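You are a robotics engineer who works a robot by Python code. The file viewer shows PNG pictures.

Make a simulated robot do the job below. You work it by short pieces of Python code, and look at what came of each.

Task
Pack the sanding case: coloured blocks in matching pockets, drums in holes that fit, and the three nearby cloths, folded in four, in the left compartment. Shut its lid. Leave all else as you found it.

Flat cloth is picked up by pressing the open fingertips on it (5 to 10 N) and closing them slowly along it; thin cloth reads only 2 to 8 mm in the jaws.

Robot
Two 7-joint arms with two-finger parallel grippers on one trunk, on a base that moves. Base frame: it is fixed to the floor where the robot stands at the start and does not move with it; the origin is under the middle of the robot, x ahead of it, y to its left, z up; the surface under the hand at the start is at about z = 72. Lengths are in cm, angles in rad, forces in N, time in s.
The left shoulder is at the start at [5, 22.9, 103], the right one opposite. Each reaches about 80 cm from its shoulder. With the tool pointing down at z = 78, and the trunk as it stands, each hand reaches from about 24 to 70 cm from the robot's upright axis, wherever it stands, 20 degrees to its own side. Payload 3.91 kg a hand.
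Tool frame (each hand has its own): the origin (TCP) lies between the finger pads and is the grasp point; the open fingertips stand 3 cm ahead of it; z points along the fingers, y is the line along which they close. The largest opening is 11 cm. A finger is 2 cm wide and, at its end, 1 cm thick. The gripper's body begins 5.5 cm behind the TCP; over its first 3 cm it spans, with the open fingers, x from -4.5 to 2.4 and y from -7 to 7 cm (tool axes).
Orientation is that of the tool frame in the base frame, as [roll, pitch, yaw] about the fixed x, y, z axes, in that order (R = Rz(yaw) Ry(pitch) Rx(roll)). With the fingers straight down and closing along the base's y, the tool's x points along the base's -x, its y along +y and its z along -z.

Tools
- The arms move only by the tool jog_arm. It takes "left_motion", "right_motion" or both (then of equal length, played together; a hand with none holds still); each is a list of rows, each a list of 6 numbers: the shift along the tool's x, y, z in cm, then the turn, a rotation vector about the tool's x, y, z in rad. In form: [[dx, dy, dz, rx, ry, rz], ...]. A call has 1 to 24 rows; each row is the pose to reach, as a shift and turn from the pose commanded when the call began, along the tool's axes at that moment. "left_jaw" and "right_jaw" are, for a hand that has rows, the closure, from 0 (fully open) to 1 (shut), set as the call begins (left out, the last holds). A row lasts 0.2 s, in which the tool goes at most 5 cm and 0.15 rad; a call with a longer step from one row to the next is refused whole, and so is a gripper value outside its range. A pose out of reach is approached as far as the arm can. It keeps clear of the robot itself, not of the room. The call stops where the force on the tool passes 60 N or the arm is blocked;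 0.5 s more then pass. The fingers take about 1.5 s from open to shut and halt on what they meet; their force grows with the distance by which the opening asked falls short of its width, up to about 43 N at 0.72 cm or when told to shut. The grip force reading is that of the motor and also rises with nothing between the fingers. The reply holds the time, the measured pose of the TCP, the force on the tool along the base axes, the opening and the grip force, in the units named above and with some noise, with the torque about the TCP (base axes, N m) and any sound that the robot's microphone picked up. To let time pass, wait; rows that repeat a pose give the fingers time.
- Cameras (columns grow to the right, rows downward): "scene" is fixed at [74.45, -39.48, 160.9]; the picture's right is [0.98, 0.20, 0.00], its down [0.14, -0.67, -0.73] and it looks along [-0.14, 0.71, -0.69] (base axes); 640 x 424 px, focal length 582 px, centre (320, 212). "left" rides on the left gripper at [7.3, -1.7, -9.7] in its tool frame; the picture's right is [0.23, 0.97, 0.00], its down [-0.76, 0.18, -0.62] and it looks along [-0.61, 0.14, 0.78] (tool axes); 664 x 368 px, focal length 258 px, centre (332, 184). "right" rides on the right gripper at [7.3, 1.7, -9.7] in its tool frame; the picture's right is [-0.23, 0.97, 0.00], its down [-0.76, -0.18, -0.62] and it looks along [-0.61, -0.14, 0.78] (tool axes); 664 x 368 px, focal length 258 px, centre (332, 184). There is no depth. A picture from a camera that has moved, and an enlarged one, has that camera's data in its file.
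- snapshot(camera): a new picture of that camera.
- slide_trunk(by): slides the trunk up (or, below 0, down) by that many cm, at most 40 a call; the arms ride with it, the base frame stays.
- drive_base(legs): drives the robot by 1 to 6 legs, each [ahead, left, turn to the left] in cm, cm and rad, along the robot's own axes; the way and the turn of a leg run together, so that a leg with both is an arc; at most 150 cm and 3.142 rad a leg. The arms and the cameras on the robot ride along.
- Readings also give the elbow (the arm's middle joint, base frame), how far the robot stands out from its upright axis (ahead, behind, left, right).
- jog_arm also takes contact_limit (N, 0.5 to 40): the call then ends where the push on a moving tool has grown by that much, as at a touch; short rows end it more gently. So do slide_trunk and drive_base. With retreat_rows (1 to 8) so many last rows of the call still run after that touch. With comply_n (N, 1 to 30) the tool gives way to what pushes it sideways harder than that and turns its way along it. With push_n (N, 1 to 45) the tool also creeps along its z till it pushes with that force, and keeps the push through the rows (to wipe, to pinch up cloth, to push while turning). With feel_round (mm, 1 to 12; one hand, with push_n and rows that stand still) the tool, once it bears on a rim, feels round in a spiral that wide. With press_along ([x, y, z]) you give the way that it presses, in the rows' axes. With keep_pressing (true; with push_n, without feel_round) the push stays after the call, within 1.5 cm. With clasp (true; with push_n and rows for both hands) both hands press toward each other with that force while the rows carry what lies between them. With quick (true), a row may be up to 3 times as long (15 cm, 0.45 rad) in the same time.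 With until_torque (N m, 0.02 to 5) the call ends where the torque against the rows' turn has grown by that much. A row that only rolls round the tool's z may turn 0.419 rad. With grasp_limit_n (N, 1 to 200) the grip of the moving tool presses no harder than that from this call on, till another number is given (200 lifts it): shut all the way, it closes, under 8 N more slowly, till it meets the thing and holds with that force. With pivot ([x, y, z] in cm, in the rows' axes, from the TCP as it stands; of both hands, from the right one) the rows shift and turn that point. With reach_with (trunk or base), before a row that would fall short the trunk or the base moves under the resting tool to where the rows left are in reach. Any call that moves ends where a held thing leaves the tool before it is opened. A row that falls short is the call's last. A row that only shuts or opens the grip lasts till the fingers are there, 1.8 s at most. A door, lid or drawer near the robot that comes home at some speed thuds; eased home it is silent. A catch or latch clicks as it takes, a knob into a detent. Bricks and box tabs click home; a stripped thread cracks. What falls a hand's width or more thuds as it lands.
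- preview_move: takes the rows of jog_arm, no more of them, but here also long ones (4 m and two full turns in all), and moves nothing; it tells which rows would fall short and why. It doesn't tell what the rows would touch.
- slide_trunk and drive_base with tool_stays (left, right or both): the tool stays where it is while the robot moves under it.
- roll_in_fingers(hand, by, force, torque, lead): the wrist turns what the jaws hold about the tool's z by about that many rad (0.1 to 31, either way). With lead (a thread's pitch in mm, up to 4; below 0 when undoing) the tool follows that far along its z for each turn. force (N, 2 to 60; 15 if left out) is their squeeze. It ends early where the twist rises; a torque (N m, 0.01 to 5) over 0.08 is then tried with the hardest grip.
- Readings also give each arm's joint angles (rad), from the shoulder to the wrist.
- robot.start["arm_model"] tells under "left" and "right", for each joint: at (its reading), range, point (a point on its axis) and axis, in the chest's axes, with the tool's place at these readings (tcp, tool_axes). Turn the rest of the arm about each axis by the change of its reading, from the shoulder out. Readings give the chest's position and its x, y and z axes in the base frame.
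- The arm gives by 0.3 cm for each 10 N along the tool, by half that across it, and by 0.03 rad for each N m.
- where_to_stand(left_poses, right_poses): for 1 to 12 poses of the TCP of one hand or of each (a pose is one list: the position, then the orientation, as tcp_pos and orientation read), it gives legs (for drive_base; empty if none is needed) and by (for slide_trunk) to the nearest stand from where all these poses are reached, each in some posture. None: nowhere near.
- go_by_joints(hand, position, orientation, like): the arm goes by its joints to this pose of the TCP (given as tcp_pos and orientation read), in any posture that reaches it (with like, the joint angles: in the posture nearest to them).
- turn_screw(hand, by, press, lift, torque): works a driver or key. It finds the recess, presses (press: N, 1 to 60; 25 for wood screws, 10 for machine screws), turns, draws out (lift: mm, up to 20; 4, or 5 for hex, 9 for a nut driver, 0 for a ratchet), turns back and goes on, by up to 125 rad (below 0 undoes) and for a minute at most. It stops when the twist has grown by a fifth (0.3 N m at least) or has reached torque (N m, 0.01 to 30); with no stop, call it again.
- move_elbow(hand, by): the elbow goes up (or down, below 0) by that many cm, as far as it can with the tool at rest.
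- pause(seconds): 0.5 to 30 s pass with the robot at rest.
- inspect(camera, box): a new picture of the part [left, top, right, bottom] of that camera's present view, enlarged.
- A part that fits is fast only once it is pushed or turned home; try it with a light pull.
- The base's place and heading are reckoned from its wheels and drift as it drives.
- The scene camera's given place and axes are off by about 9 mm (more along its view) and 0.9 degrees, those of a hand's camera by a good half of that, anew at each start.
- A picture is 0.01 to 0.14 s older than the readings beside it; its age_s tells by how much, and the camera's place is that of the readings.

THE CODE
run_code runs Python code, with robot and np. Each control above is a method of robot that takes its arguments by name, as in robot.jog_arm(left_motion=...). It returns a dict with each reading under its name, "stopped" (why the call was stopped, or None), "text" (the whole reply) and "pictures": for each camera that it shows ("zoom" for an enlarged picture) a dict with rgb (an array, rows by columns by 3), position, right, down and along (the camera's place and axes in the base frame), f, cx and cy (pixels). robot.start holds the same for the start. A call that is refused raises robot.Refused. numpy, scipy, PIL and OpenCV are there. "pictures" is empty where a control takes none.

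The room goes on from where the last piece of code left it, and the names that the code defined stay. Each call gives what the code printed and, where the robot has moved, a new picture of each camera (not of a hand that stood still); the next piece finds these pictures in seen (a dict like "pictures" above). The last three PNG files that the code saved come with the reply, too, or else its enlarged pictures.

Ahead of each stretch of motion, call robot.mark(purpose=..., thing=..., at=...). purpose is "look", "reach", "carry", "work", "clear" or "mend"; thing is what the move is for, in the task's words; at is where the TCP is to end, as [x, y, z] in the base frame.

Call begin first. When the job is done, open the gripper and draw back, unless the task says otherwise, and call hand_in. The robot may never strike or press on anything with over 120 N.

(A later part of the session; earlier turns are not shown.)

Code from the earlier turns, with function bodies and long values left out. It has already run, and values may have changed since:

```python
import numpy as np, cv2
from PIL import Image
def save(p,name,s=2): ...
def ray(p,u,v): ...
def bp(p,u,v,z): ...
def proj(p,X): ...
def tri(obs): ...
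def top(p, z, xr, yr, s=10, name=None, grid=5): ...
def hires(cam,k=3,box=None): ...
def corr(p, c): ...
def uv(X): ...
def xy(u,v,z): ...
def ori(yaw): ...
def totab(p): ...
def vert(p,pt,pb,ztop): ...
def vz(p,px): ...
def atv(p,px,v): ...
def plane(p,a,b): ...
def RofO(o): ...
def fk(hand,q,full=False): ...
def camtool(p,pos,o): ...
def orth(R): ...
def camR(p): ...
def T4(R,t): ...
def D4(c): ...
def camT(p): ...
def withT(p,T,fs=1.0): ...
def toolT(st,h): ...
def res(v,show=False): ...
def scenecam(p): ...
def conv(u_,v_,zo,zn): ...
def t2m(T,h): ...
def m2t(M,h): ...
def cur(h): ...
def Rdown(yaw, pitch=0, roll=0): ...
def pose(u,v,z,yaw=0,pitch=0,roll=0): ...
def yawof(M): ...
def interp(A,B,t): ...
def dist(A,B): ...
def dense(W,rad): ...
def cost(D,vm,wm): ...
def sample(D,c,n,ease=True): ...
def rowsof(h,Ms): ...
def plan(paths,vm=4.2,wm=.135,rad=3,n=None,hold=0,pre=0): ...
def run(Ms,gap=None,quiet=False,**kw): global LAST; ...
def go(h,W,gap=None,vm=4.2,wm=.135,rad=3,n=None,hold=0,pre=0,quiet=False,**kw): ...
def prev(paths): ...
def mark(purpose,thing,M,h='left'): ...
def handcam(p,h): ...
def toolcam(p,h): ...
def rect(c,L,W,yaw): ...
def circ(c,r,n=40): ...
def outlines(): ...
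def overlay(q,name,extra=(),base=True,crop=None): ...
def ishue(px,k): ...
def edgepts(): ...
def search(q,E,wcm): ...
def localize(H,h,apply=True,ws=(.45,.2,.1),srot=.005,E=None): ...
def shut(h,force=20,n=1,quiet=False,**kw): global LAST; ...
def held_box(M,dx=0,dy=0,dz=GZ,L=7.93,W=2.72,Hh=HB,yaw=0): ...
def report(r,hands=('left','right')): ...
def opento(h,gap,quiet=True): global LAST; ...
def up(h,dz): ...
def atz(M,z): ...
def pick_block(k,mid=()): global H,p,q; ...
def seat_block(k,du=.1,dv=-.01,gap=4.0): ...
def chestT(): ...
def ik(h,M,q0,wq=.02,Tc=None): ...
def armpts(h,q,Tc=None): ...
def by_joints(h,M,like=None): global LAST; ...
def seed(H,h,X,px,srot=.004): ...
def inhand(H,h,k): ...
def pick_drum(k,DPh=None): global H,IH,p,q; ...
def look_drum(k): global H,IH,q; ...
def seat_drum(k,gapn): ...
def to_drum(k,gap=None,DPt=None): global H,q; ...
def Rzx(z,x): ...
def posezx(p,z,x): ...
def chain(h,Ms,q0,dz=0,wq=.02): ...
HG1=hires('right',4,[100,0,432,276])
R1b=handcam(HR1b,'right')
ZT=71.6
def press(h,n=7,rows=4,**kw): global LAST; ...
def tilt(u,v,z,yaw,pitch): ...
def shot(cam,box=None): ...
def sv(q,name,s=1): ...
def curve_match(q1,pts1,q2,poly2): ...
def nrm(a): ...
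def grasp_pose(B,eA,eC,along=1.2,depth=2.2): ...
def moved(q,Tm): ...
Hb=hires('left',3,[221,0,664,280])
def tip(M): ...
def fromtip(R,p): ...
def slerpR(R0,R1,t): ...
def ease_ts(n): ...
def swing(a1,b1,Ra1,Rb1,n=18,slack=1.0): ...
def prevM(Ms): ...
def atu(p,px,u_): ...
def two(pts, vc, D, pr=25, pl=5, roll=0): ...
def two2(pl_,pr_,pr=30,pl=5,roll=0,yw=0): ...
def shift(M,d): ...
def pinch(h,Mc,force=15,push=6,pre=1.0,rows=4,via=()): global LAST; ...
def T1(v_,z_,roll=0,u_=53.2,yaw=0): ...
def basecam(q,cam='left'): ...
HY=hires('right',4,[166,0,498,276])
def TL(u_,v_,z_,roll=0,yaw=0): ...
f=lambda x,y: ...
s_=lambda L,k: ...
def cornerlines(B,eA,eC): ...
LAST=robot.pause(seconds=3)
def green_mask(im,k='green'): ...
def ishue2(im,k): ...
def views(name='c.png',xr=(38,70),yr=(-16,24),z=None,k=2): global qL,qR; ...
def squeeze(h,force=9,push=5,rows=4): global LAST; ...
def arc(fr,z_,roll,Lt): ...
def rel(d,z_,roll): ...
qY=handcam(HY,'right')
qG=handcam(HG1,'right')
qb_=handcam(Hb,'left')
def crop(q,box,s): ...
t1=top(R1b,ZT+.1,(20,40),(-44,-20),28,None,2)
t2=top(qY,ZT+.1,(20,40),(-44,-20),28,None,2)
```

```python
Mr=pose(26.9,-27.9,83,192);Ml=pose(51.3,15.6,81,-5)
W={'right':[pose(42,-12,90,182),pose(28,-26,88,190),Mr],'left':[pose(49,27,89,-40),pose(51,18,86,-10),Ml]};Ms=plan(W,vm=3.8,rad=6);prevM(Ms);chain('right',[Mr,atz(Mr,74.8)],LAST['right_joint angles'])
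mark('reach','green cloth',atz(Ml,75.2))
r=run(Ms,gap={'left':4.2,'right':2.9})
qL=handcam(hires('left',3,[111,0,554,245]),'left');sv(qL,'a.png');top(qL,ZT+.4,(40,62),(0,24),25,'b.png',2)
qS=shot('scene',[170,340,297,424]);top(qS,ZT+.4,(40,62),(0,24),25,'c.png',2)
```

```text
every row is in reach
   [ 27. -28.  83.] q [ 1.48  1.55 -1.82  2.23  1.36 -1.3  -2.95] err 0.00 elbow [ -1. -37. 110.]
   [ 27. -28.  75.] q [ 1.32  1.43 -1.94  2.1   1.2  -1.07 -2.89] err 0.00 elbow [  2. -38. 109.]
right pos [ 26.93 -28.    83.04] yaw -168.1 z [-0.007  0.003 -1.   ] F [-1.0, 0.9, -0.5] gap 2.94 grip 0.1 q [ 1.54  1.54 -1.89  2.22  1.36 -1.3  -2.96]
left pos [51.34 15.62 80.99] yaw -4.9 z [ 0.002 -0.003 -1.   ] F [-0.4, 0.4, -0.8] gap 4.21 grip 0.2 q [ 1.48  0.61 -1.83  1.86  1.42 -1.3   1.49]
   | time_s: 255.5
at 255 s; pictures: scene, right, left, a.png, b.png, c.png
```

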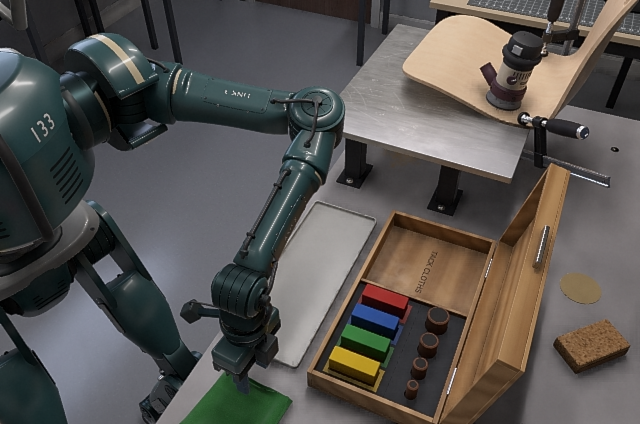

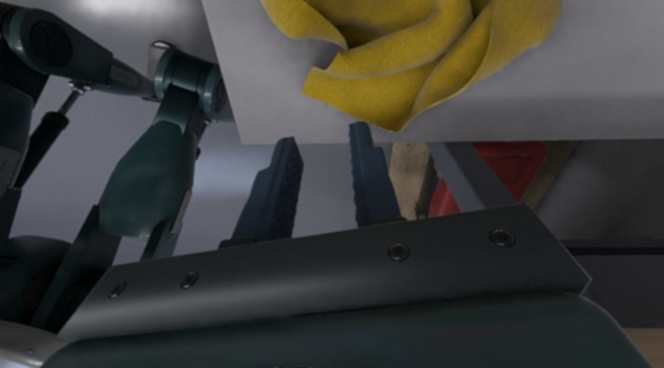

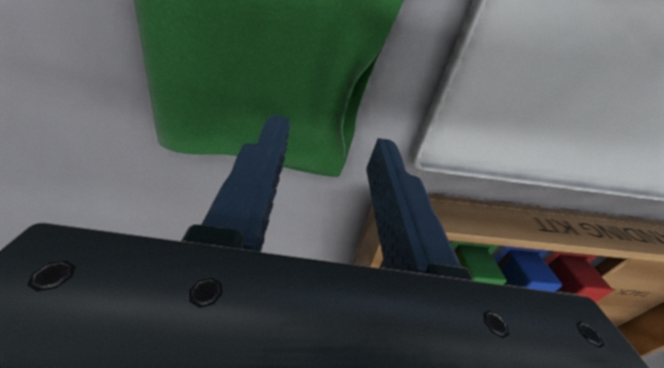

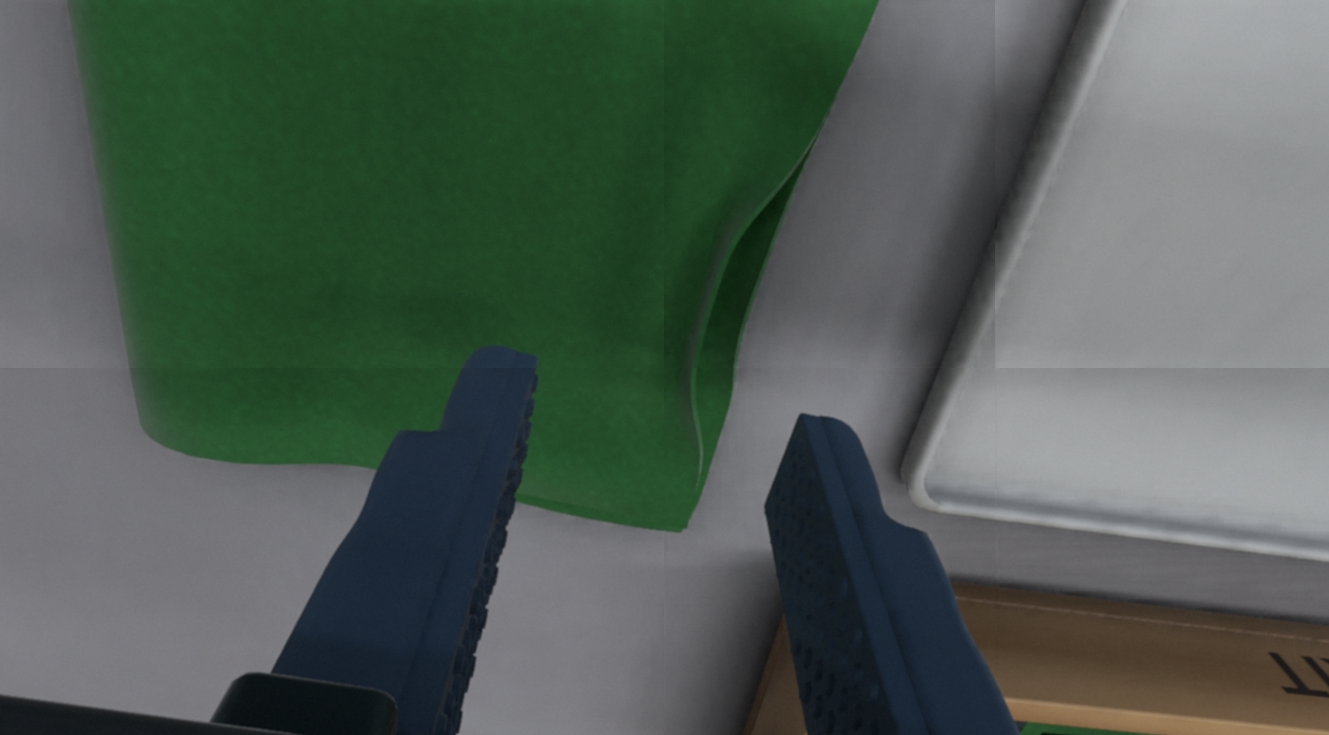

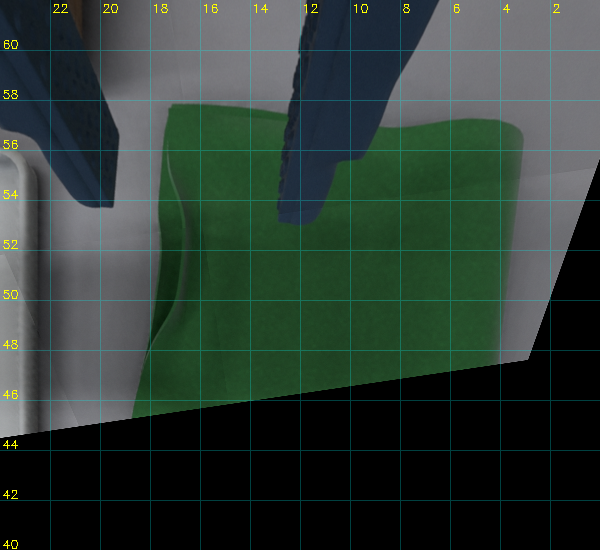

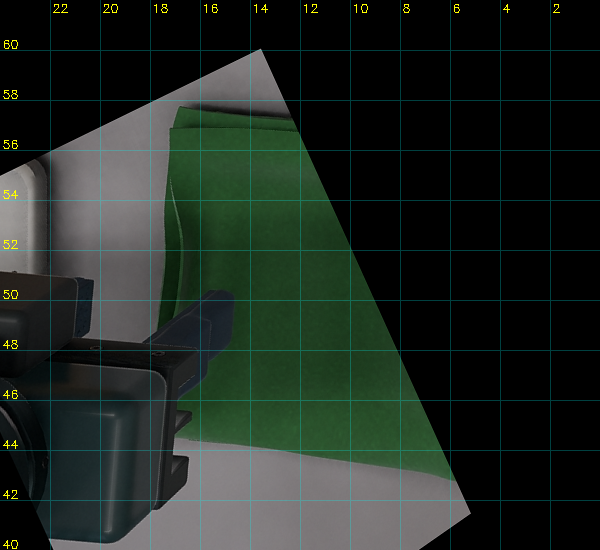

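```python
import inspect as I
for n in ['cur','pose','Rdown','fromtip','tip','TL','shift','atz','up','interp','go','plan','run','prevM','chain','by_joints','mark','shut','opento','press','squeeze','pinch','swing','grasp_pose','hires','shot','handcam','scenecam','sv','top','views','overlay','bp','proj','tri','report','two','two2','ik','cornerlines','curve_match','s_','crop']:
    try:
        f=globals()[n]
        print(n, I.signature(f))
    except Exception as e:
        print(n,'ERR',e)
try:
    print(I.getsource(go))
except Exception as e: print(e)
print(cur('left')); print(cur('right'))
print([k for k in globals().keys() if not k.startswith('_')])
```

```text
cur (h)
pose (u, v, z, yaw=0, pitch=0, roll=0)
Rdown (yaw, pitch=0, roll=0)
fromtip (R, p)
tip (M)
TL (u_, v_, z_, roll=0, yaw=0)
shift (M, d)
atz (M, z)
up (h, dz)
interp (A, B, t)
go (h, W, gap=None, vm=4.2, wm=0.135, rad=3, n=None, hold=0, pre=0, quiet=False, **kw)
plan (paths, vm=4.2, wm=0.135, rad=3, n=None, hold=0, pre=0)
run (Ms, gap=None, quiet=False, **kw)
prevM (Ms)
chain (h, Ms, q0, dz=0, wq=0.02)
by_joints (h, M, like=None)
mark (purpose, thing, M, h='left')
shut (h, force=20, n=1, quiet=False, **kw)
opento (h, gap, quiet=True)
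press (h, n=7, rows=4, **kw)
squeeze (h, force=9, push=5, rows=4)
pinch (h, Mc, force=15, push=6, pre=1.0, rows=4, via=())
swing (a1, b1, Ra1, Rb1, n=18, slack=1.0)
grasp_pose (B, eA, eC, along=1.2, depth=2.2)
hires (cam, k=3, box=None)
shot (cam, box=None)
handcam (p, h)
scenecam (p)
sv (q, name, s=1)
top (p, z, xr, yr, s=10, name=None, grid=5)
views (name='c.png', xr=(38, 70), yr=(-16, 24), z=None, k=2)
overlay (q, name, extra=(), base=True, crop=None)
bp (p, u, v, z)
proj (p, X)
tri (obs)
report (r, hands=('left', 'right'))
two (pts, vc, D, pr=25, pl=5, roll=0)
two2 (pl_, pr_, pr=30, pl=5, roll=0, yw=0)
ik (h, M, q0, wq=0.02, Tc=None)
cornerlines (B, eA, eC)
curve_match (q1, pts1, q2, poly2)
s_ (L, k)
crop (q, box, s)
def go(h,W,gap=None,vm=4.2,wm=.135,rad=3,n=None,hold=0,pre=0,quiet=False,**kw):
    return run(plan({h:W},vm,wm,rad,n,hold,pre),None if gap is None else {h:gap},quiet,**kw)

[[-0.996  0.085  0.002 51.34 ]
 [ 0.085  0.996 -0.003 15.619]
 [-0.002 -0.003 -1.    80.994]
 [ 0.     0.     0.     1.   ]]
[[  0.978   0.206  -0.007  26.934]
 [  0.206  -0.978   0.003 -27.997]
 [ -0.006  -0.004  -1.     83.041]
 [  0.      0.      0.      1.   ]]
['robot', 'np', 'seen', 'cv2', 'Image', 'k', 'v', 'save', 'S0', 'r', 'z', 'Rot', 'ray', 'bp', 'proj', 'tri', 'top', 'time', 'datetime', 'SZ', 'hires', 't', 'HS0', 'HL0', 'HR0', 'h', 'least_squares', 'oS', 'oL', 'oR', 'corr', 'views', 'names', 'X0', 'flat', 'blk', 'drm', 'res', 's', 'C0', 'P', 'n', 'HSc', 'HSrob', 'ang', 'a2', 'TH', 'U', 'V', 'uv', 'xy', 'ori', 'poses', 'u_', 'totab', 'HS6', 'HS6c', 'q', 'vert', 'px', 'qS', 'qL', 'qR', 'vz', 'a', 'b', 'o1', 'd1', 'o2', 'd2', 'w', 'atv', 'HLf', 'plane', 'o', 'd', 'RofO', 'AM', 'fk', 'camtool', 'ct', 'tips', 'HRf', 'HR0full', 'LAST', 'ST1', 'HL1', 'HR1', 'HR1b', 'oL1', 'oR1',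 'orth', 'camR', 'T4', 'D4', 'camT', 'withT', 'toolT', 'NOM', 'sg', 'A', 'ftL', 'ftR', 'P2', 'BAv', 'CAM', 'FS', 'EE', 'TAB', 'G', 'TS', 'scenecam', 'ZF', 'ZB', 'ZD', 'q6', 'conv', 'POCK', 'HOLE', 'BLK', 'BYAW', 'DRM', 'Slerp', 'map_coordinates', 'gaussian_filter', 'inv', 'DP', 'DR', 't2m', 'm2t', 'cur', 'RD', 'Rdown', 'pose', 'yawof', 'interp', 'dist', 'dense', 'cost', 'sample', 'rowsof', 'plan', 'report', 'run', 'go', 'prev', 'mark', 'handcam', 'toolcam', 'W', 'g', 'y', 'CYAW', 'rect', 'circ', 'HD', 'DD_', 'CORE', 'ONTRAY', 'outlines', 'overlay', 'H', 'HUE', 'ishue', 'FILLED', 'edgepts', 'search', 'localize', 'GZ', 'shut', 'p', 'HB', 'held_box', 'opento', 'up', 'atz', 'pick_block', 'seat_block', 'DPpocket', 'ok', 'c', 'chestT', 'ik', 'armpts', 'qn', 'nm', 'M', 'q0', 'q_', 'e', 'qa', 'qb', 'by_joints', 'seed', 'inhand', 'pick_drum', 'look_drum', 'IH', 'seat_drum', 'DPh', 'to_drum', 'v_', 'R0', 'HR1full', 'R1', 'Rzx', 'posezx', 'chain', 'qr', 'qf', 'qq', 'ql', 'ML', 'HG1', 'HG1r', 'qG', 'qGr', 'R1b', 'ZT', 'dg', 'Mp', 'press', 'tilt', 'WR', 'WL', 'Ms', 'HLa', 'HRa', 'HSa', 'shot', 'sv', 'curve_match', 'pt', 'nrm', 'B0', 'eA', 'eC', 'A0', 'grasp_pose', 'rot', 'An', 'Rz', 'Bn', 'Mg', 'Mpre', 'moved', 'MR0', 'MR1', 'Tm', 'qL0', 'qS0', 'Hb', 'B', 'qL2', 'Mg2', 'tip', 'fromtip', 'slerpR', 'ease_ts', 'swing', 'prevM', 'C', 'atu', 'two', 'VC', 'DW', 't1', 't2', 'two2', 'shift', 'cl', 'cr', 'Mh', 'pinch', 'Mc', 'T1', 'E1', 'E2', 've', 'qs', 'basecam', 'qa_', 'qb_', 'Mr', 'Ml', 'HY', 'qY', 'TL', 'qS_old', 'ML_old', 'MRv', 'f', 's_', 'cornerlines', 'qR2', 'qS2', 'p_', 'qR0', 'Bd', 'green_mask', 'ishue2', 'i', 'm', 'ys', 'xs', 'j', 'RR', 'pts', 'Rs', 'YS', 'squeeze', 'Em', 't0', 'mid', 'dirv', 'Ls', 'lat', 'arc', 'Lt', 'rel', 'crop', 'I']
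at 255 s; pictures: none, as the robot has not moved
```

```python
qS=shot('scene'); sv(qS,'a.png',1) if False else None
print(qS['rgb'].shape)
```

```text
(424, 640, 3)
at 255 s; pictures: none, as the robot has not moved
```

```python
qS=scenecam(hires('scene',2)); sv(qS,'a.png')
qL=handcam(hires('left',2),'left'); sv(qL,'b.png')
top(qL,ZT+.5,(38,70),(-4,28),24,'c.png',2)
```

```text
at 255 s; pictures: a.png, b.png, c.png
```

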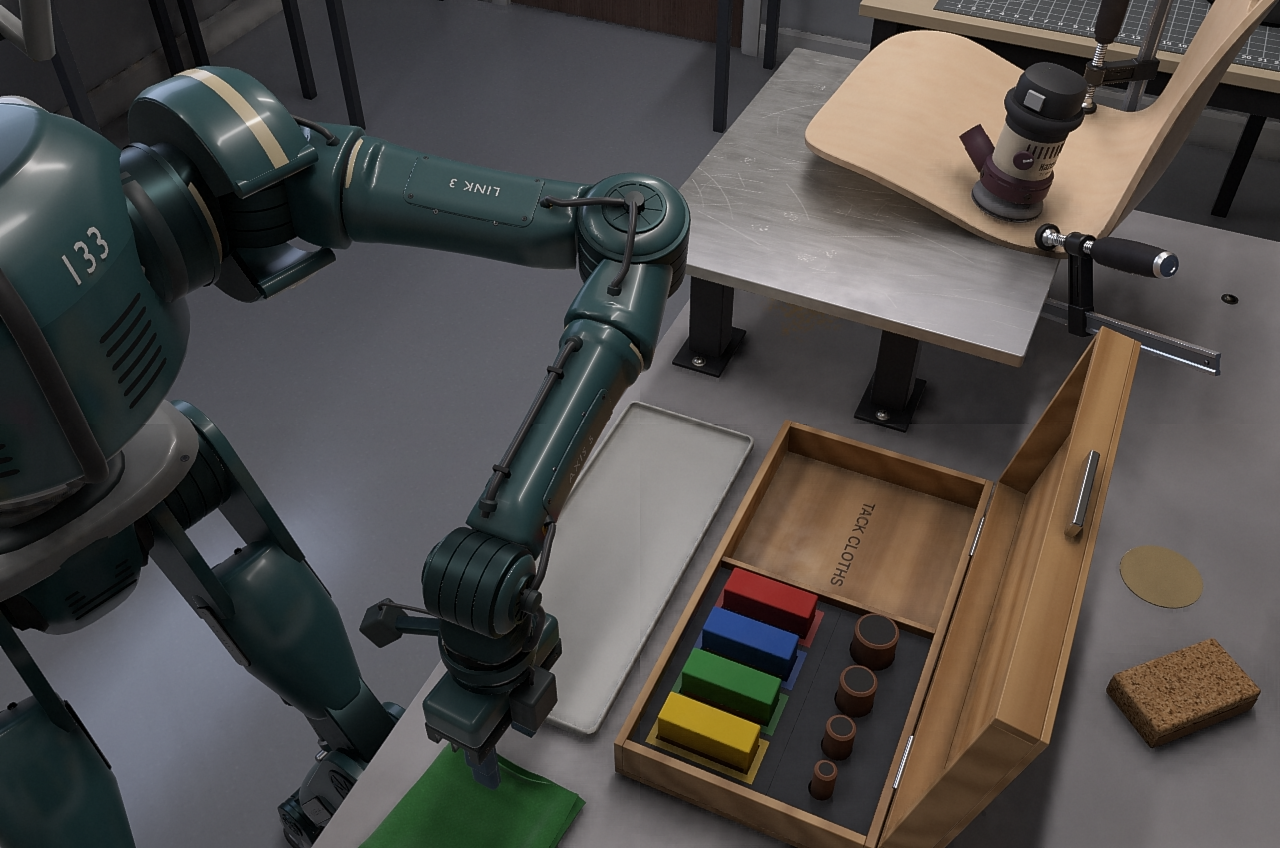

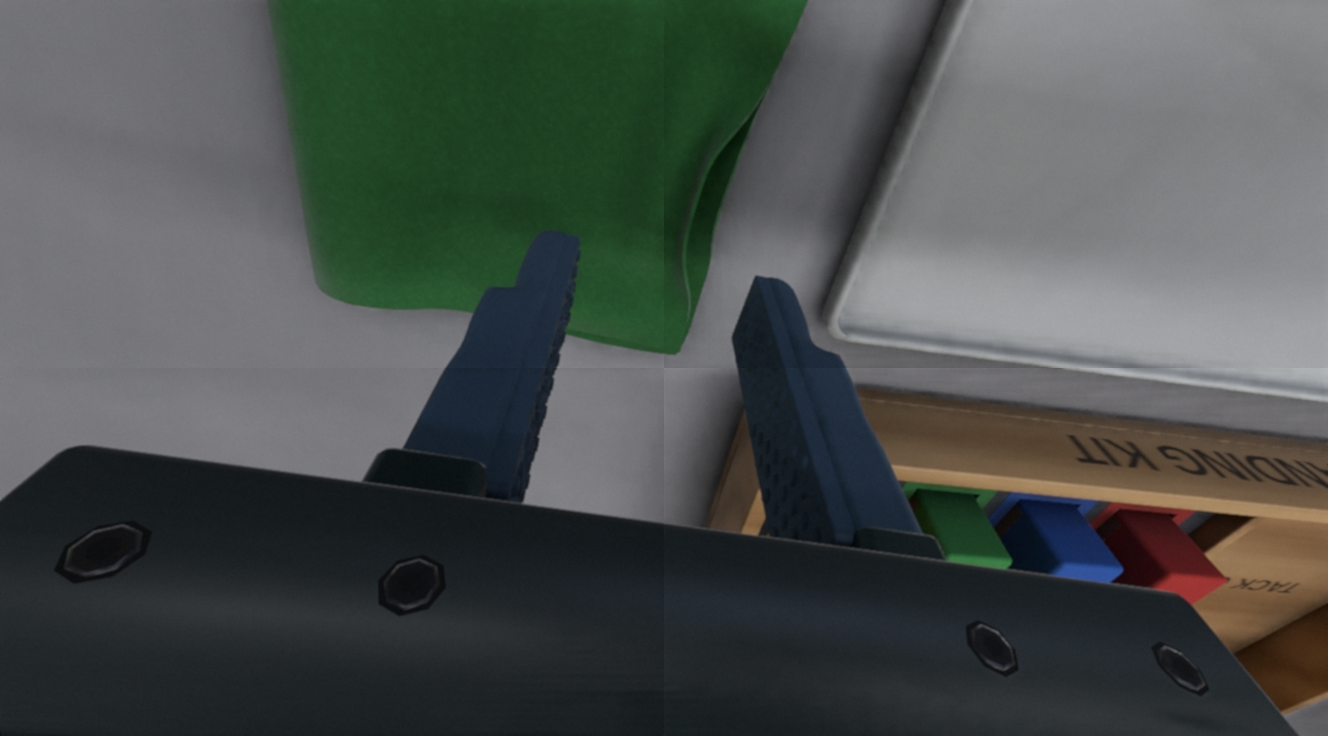

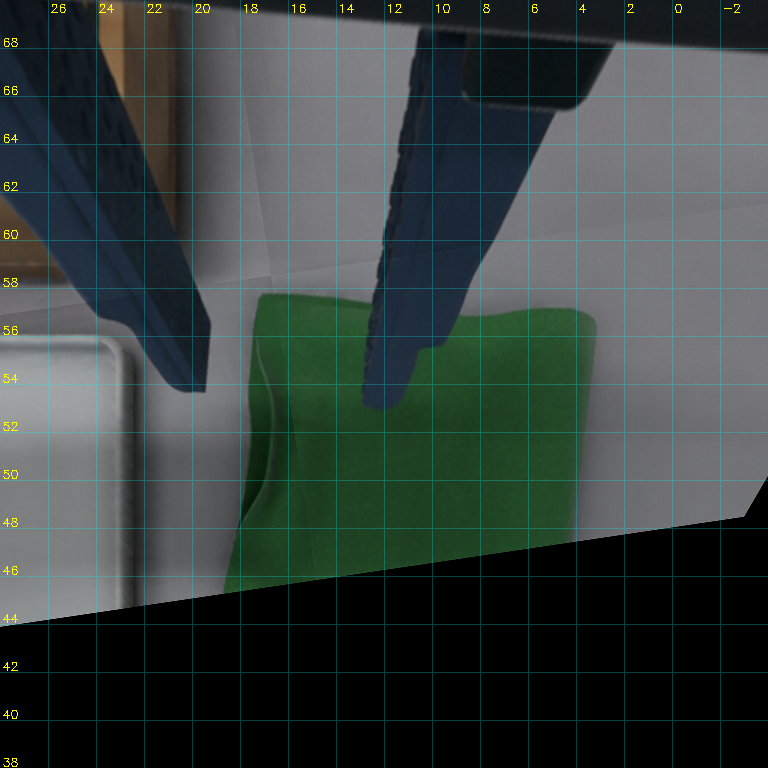

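```python
Mc=fromtip(Rdown(-5,0,-7),[51.2,16.05,ZT+.6])
mark('reach','folded green cloth',Mc,'left')
go('left',[shift(Mc,[0,0,.9])],vm=2.5,rad=1.5)
qL=handcam(hires('left',2),'left'); sv(qL,'b.png')
```

```text
left pos [51.14 16.42 76.1 ] yaw -5.0 z [-0.008 -0.116 -0.993] F [-0.5, 0.1, -0.2] gap 4.21 grip 0.2 q [ 1.38  0.68 -1.86  1.84  1.32 -1.1   1.44]
   | time_s: 256.3
at 256 s; pictures: scene, left, b.png
```

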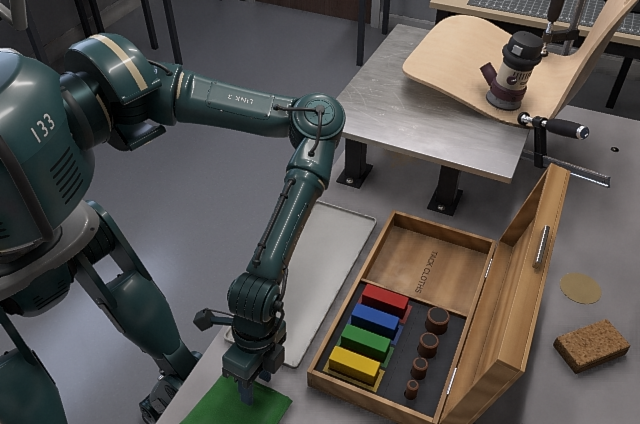

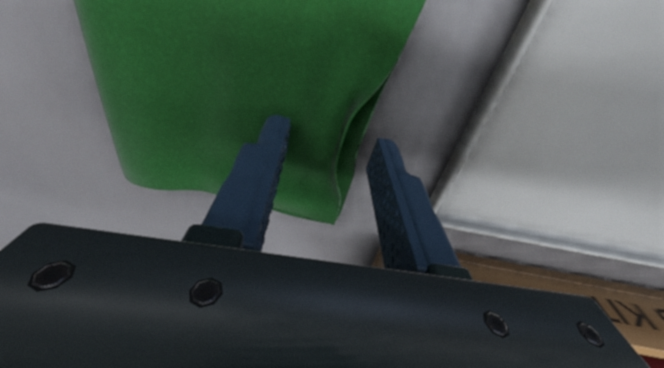

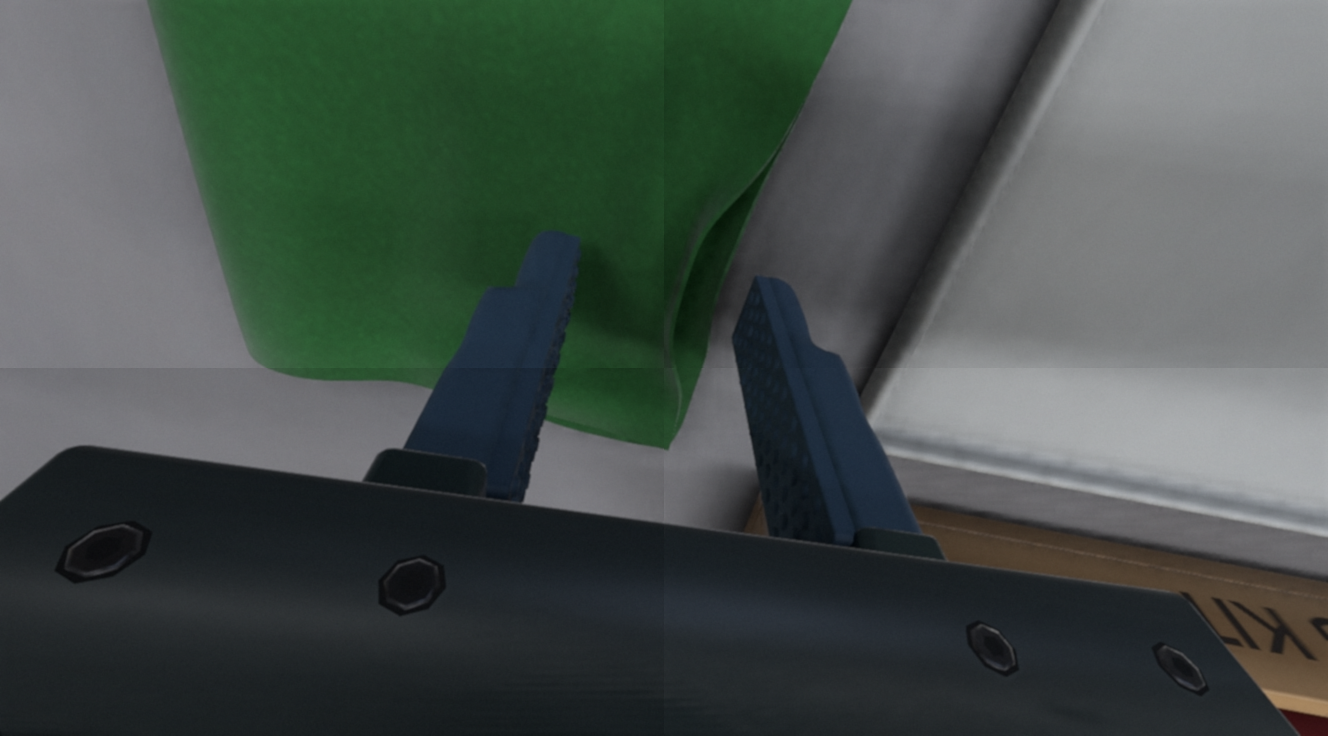

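```python
squeeze('left',13,5,rows=5)
qL=handcam(hires('left',2),'left'); sv(qL,'b.png')
qS=shot('scene',[170,340,310,424]); sv(qS,'a.png')
```

```text
left pos [51.2  16.33 75.15] yaw -5.0 z [-0.008 -0.115 -0.993] F [-0.6, 0.9, 2.2] gap 4.21 grip 0.1 q [ 1.36  0.67 -1.87  1.82  1.3  -1.09  1.44]
   | time_s: 257.7
left pos [51.24 16.21 75.1 ] yaw -5.2 z [-0.01  -0.125 -0.992] F [0.3, 0.1, 5.9] gap 0.55 grip 14.9 q [ 1.35  0.67 -1.86  1.82  1.31 -1.09  1.43]
   | time_s: 261.5
at 262 s; pictures: scene, left, b.png, a.png
```

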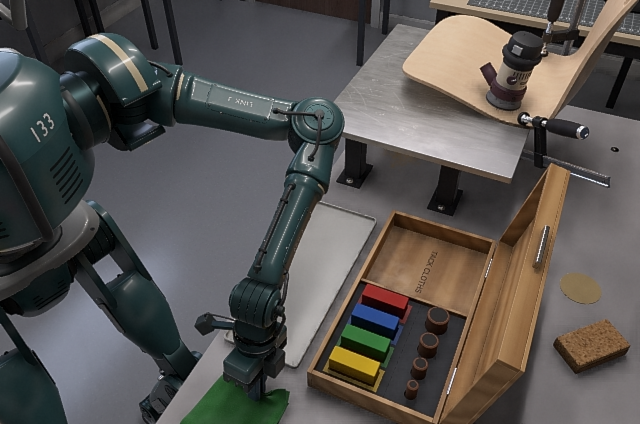

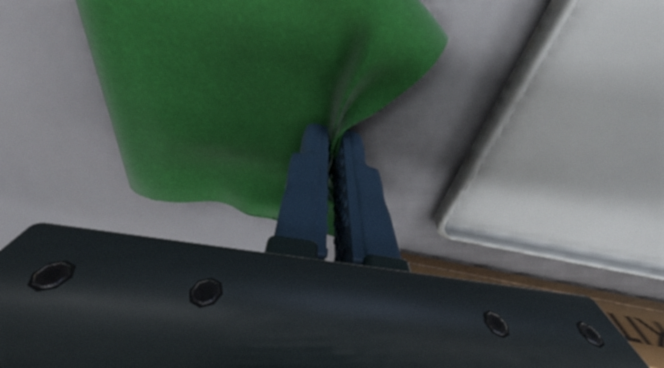

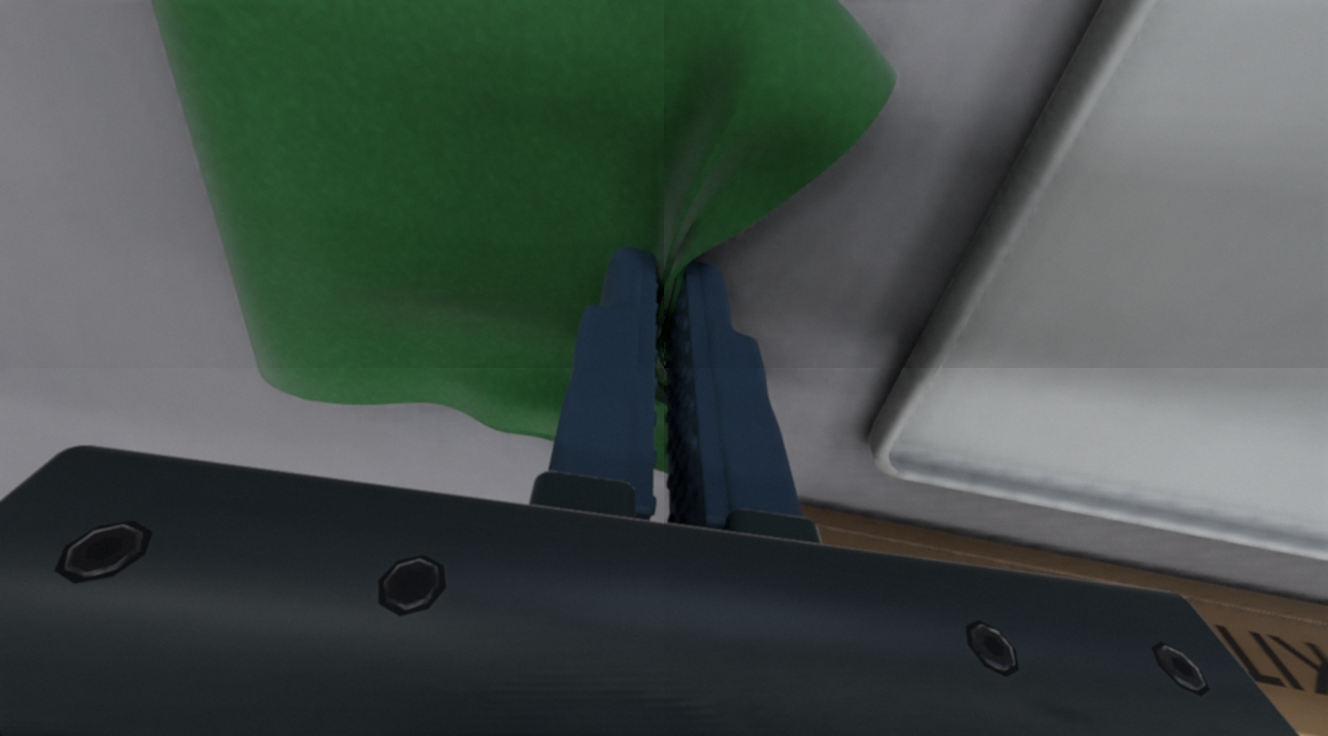

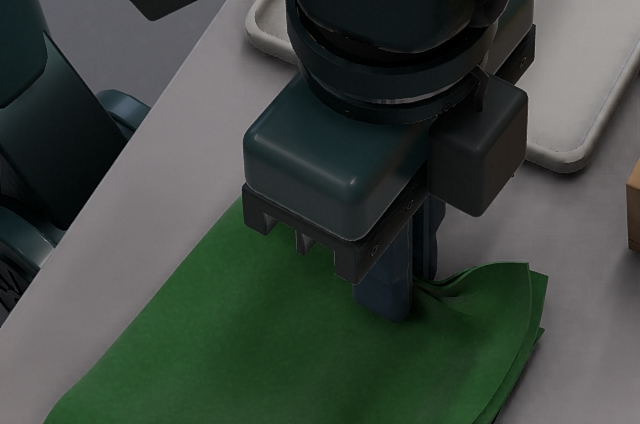

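```python
mark('carry','folded green cloth',np.array([65,52.5,78.]),'left')
go('left',[fromtip(Rdown(-5,0,-5),[51.2,15.3,75.5]),fromtip(Rdown(-5,0,0),[51.0,13.6,80])],vm=2.0,rad=1.5)
qL=handcam(hires('left',2),'left'); sv(qL,'b.png')
qS=shot('scene',[160,320,320,424]); sv(qS,'a.png')
```

```text
left pos [50.86 13.67 82.76] yaw -4.9 z [-0.001  0.005 -1.   ] F [-0.4, -0.2, -1.0] gap 0.55 grip 15.2 q [ 1.52  0.56 -1.81  1.84  1.46 -1.33  1.52]
   | time_s: 263.1
at 263 s; pictures: scene, left, b.png, a.png
```

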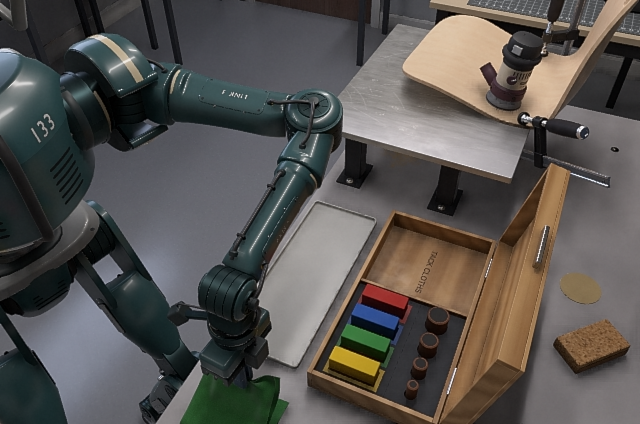

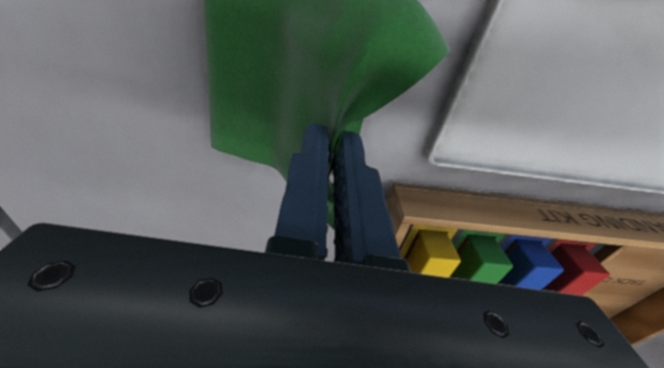

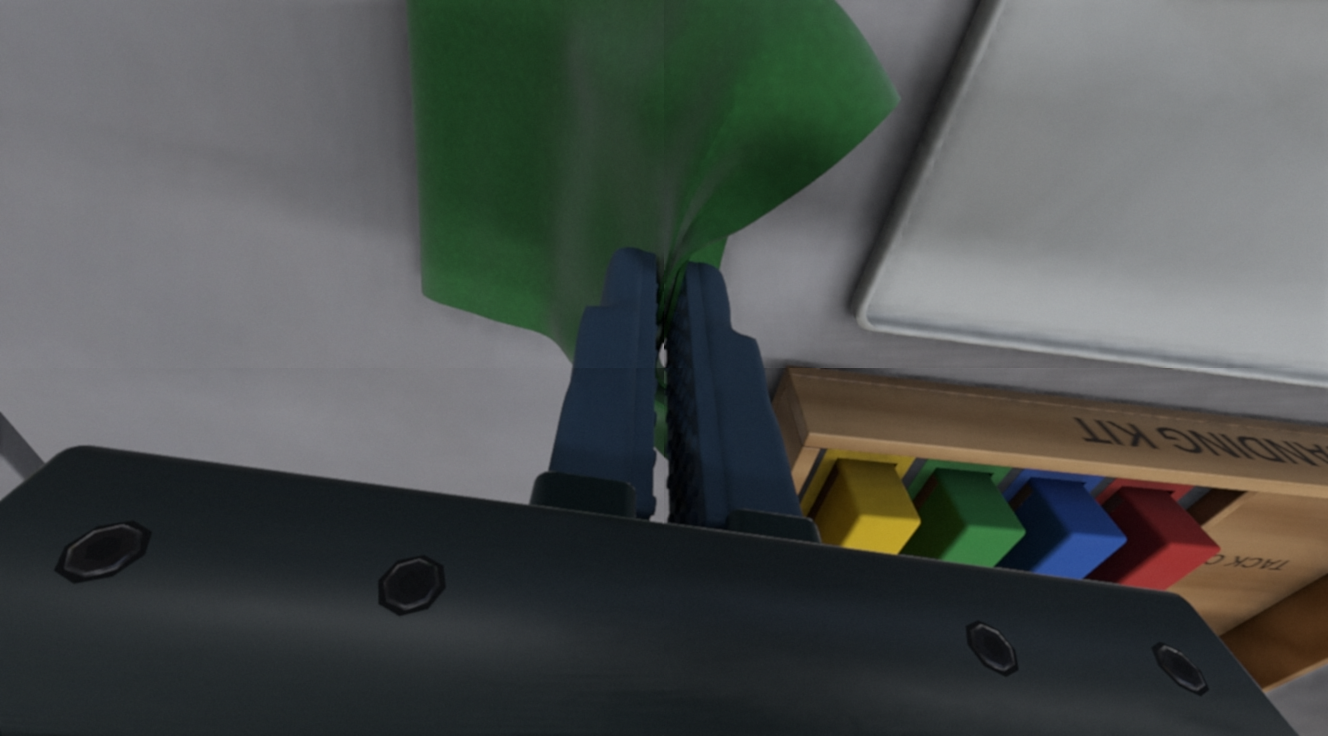

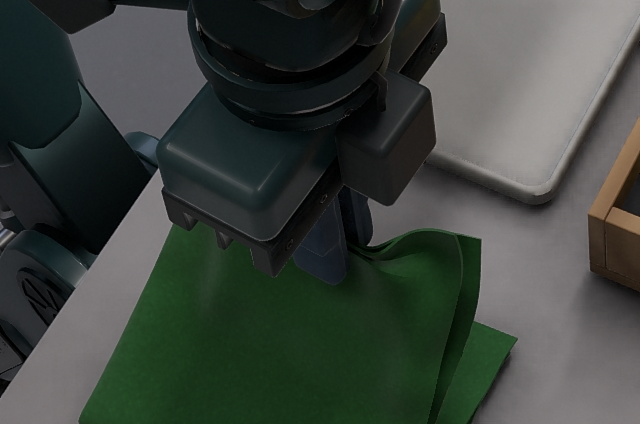

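```python
print(np.round(bp(qS,517,339,ZT+.2),2), np.round(bp(qS,80,420,ZT+.4),2))
for p_ in [(422,293),(410,5),(727,238),(718,262)]:
    print(p_,np.round(bp(qL,*p_,ZT+.3),2))
qR=handcam(hires('right',2),'right'); sv(qR,'c.png')
```

```text
[57.23 16.42 71.8 ] [42.83  5.96 72.  ]
(422, 293) [56.95  4.31 71.9 ]
(410, 5) [46.69  5.36 71.9 ]
(727, 238) [52.69 16.56 71.9 ]
(718, 262) [53.76 16.43 71.9 ]
at 263 s; pictures: c.png
```

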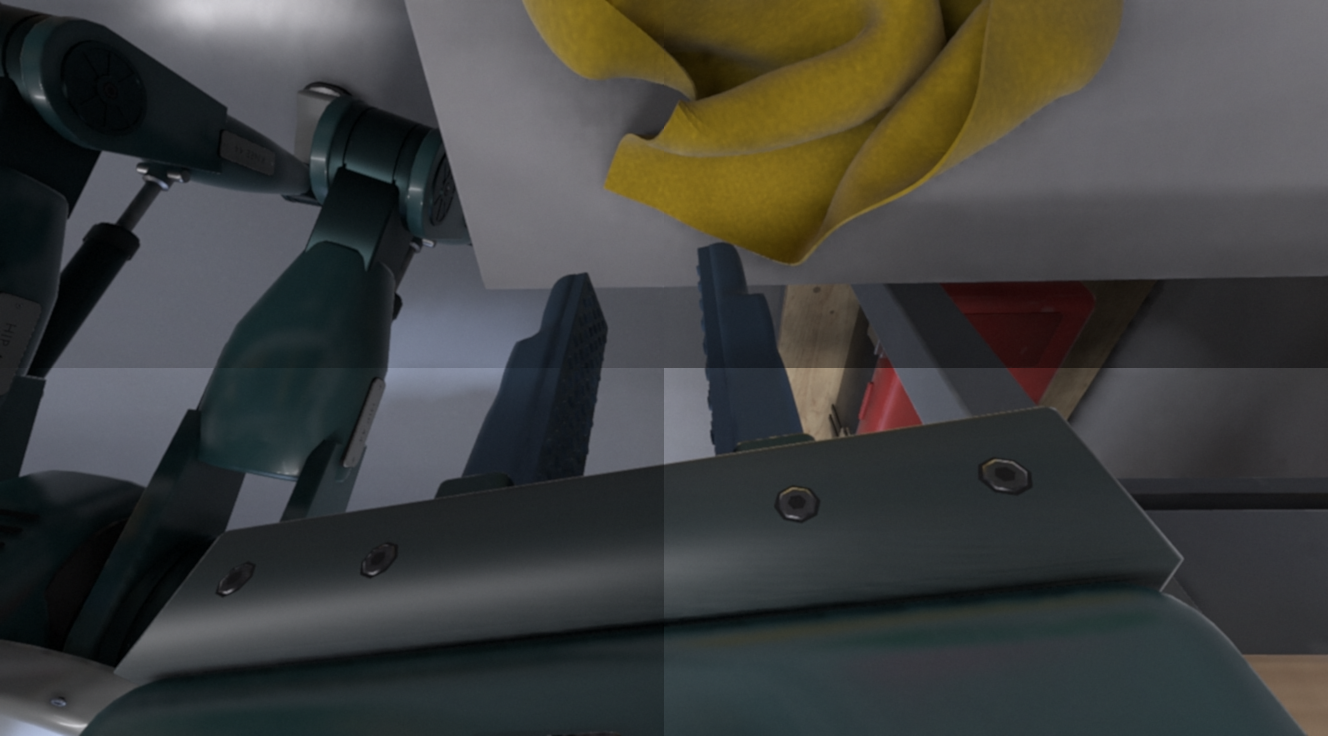

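```python
q1=shot('scene')
print('before',np.round(bp(q1,584/2,801/2,ZT+.3),2))
print('pinched',np.round(bp(q1,170+546*140/640,340+329*84/424,ZT+.3),2), 'if centred', np.round(bp(q1,240+(546-320)*140/640,382+(329-212)*140/640,ZT+.3),2))
qz=shot('scene',[170,340,310,424]); print(np.round(bp(qz,546,329,ZT+.3),2), qz['f'],qz['cx'],qz['cy'],qz['rgb'].shape)
print('now',np.round(bp(qS,517,339,ZT+.3),2))
qz=shot('scene',[200,354,306,424]); sv(qz,'a.png',2)
```

```text
before [57.5  16.92 71.9 ]
pinched [57.48 16.   71.9 ] if centred [57.67 15.62 71.9 ]
[57.33 16.31 71.9 ] 2653.1388045626286 685.7 -545.1 (424, 640, 3)
now [57.26 16.37 71.9 ]
at 263 s; pictures: a.png
```

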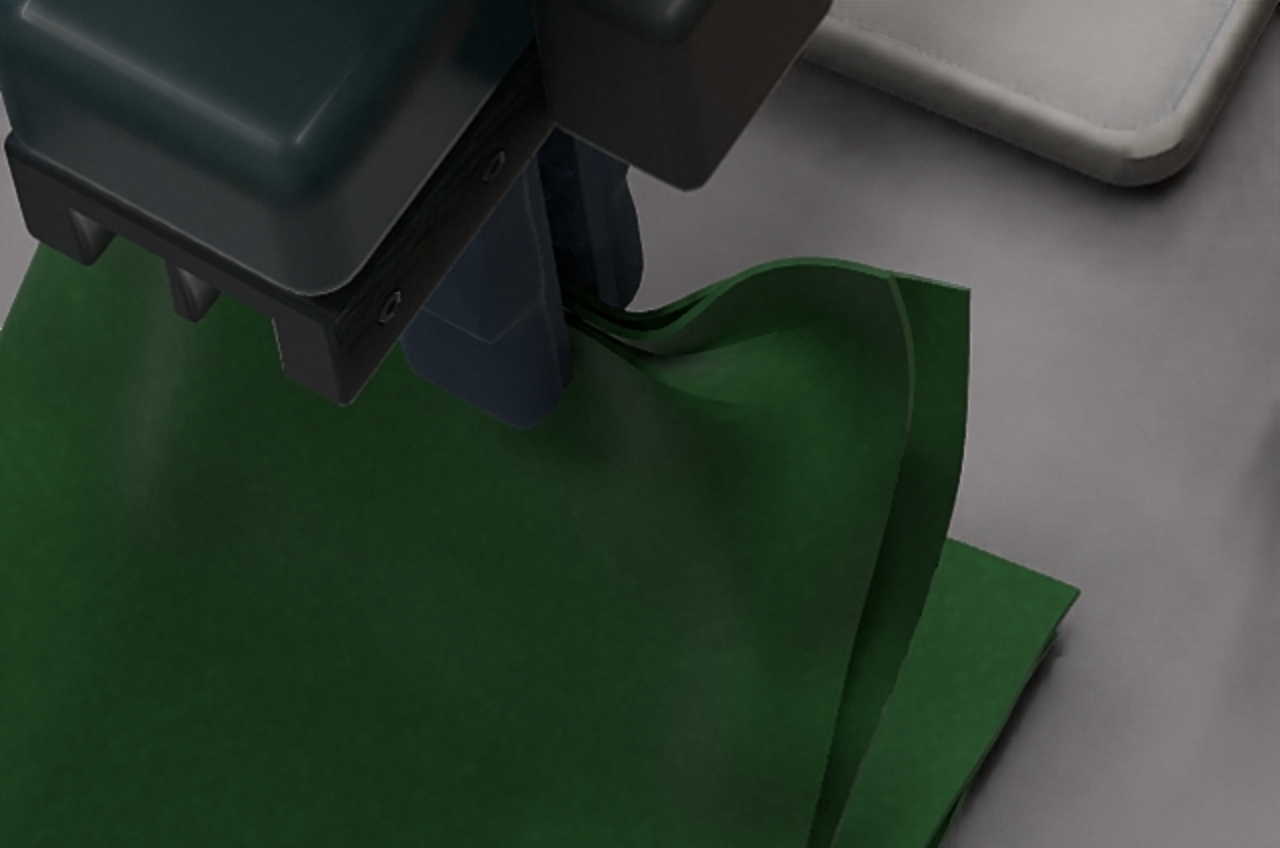

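```python
W=[TL(50.9,11.5,85,0,-5),TL(50.9,12,90,0,-5),TL(51,16.5,97.5,0,-3),TL(51.5,26,102,0,20),TL(54,44,103.5,0,70),TL(61.8,52.6,103.5,0,90)]
W2=[TL(62,52.6,97.8,0,90),TL(70,52.6,91,-5,90),TL(77,52.6,84,-15,90),TL(71,52.6,80,-20,90),TL(65,52.6,73.5,-20,90)]
q=chain('left',W+W2,LAST['left_joint angles'])
Ms=plan({'left':W},vm=3.4,wm=.11,rad=4); print(len(Ms['left'])); prevM({'left':Ms['left'][::2]+Ms['left'][-1:]+W2})
```

```text
[51. 12. 88.] q [ 1.6   0.51 -1.74  1.82  1.56 -1.42  1.52] err 0.00 elbow [ 51.  41. 112.]
   [51. 12. 93.] q [ 1.68  0.54 -1.68  1.85  1.66 -1.5   1.52] err 0.00 elbow [ 50.  42. 114.]
   [ 51.  16. 100.] q [ 1.82  0.68 -1.59  1.92  1.8  -1.63  1.49] err 0.00 elbow [ 49.  46. 117.]
   [ 52.  26. 105.] q [ 1.93  0.96 -1.57  2.01  1.89 -1.75  1.73] err 0.00 elbow [ 44.  54. 118.]
   [ 54.  44. 106.] q [ 2.    1.42 -1.55  1.94  1.8  -1.96  2.09] err 0.00 elbow [ 35.  64. 114.]
   [ 62.  53. 106.] q [ 1.98  1.38 -1.6   1.52  1.63 -1.95  2.03] err 0.00 elbow [ 36.  63. 114.]
   [ 62.  53. 101.] q [ 1.89  1.43 -1.66  1.58  1.61 -1.8   2.03] err 0.00 elbow [ 35.  64. 113.]
   [70. 53. 94.] q [ 1.72  1.27 -1.72  1.32  1.58 -1.5   1.92] err 0.00 elbow [ 39.  61. 113.]
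   [76. 53. 87.] q [ 1.54  1.14 -1.73  1.1   1.57 -1.14  1.85] err 0.00 elbow [ 42.  58. 110.]
   [70. 53. 83.] q [ 1.47  1.37 -1.78  1.49  1.39 -0.95  2.08] err 0.00 elbow [ 37.  63. 110.]
   [64. 53. 76.] q [ 1.34  1.45 -1.88  1.66  1.23 -0.76  2.27] err 0.00 elbow [ 34.  64. 109.]
22
every row is in reach
at 263 s; pictures: scene
```

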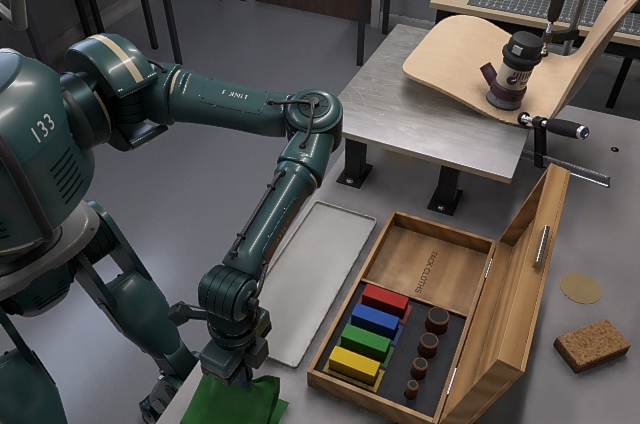

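```python
mark('carry','green cloth',W[-1],'left')
run(Ms)
qS=shot('scene',[300,80,520,330]); sv(qS,'a.png',2)
qL=handcam(hires('left',2),'left'); sv(qL,'b.png')
```

```text
left pos [ 61.88  52.56 106.48] yaw 89.7 z [ 0.002  0.003 -1.   ] F [0.3, 0.4, -0.7] gap 0.49 grip 12.7 q [ 1.97  1.38 -1.59  1.52  1.62 -1.95  2.02]
   | time_s: 268.1
at 269 s; pictures: scene, left, a.png, b.png
```

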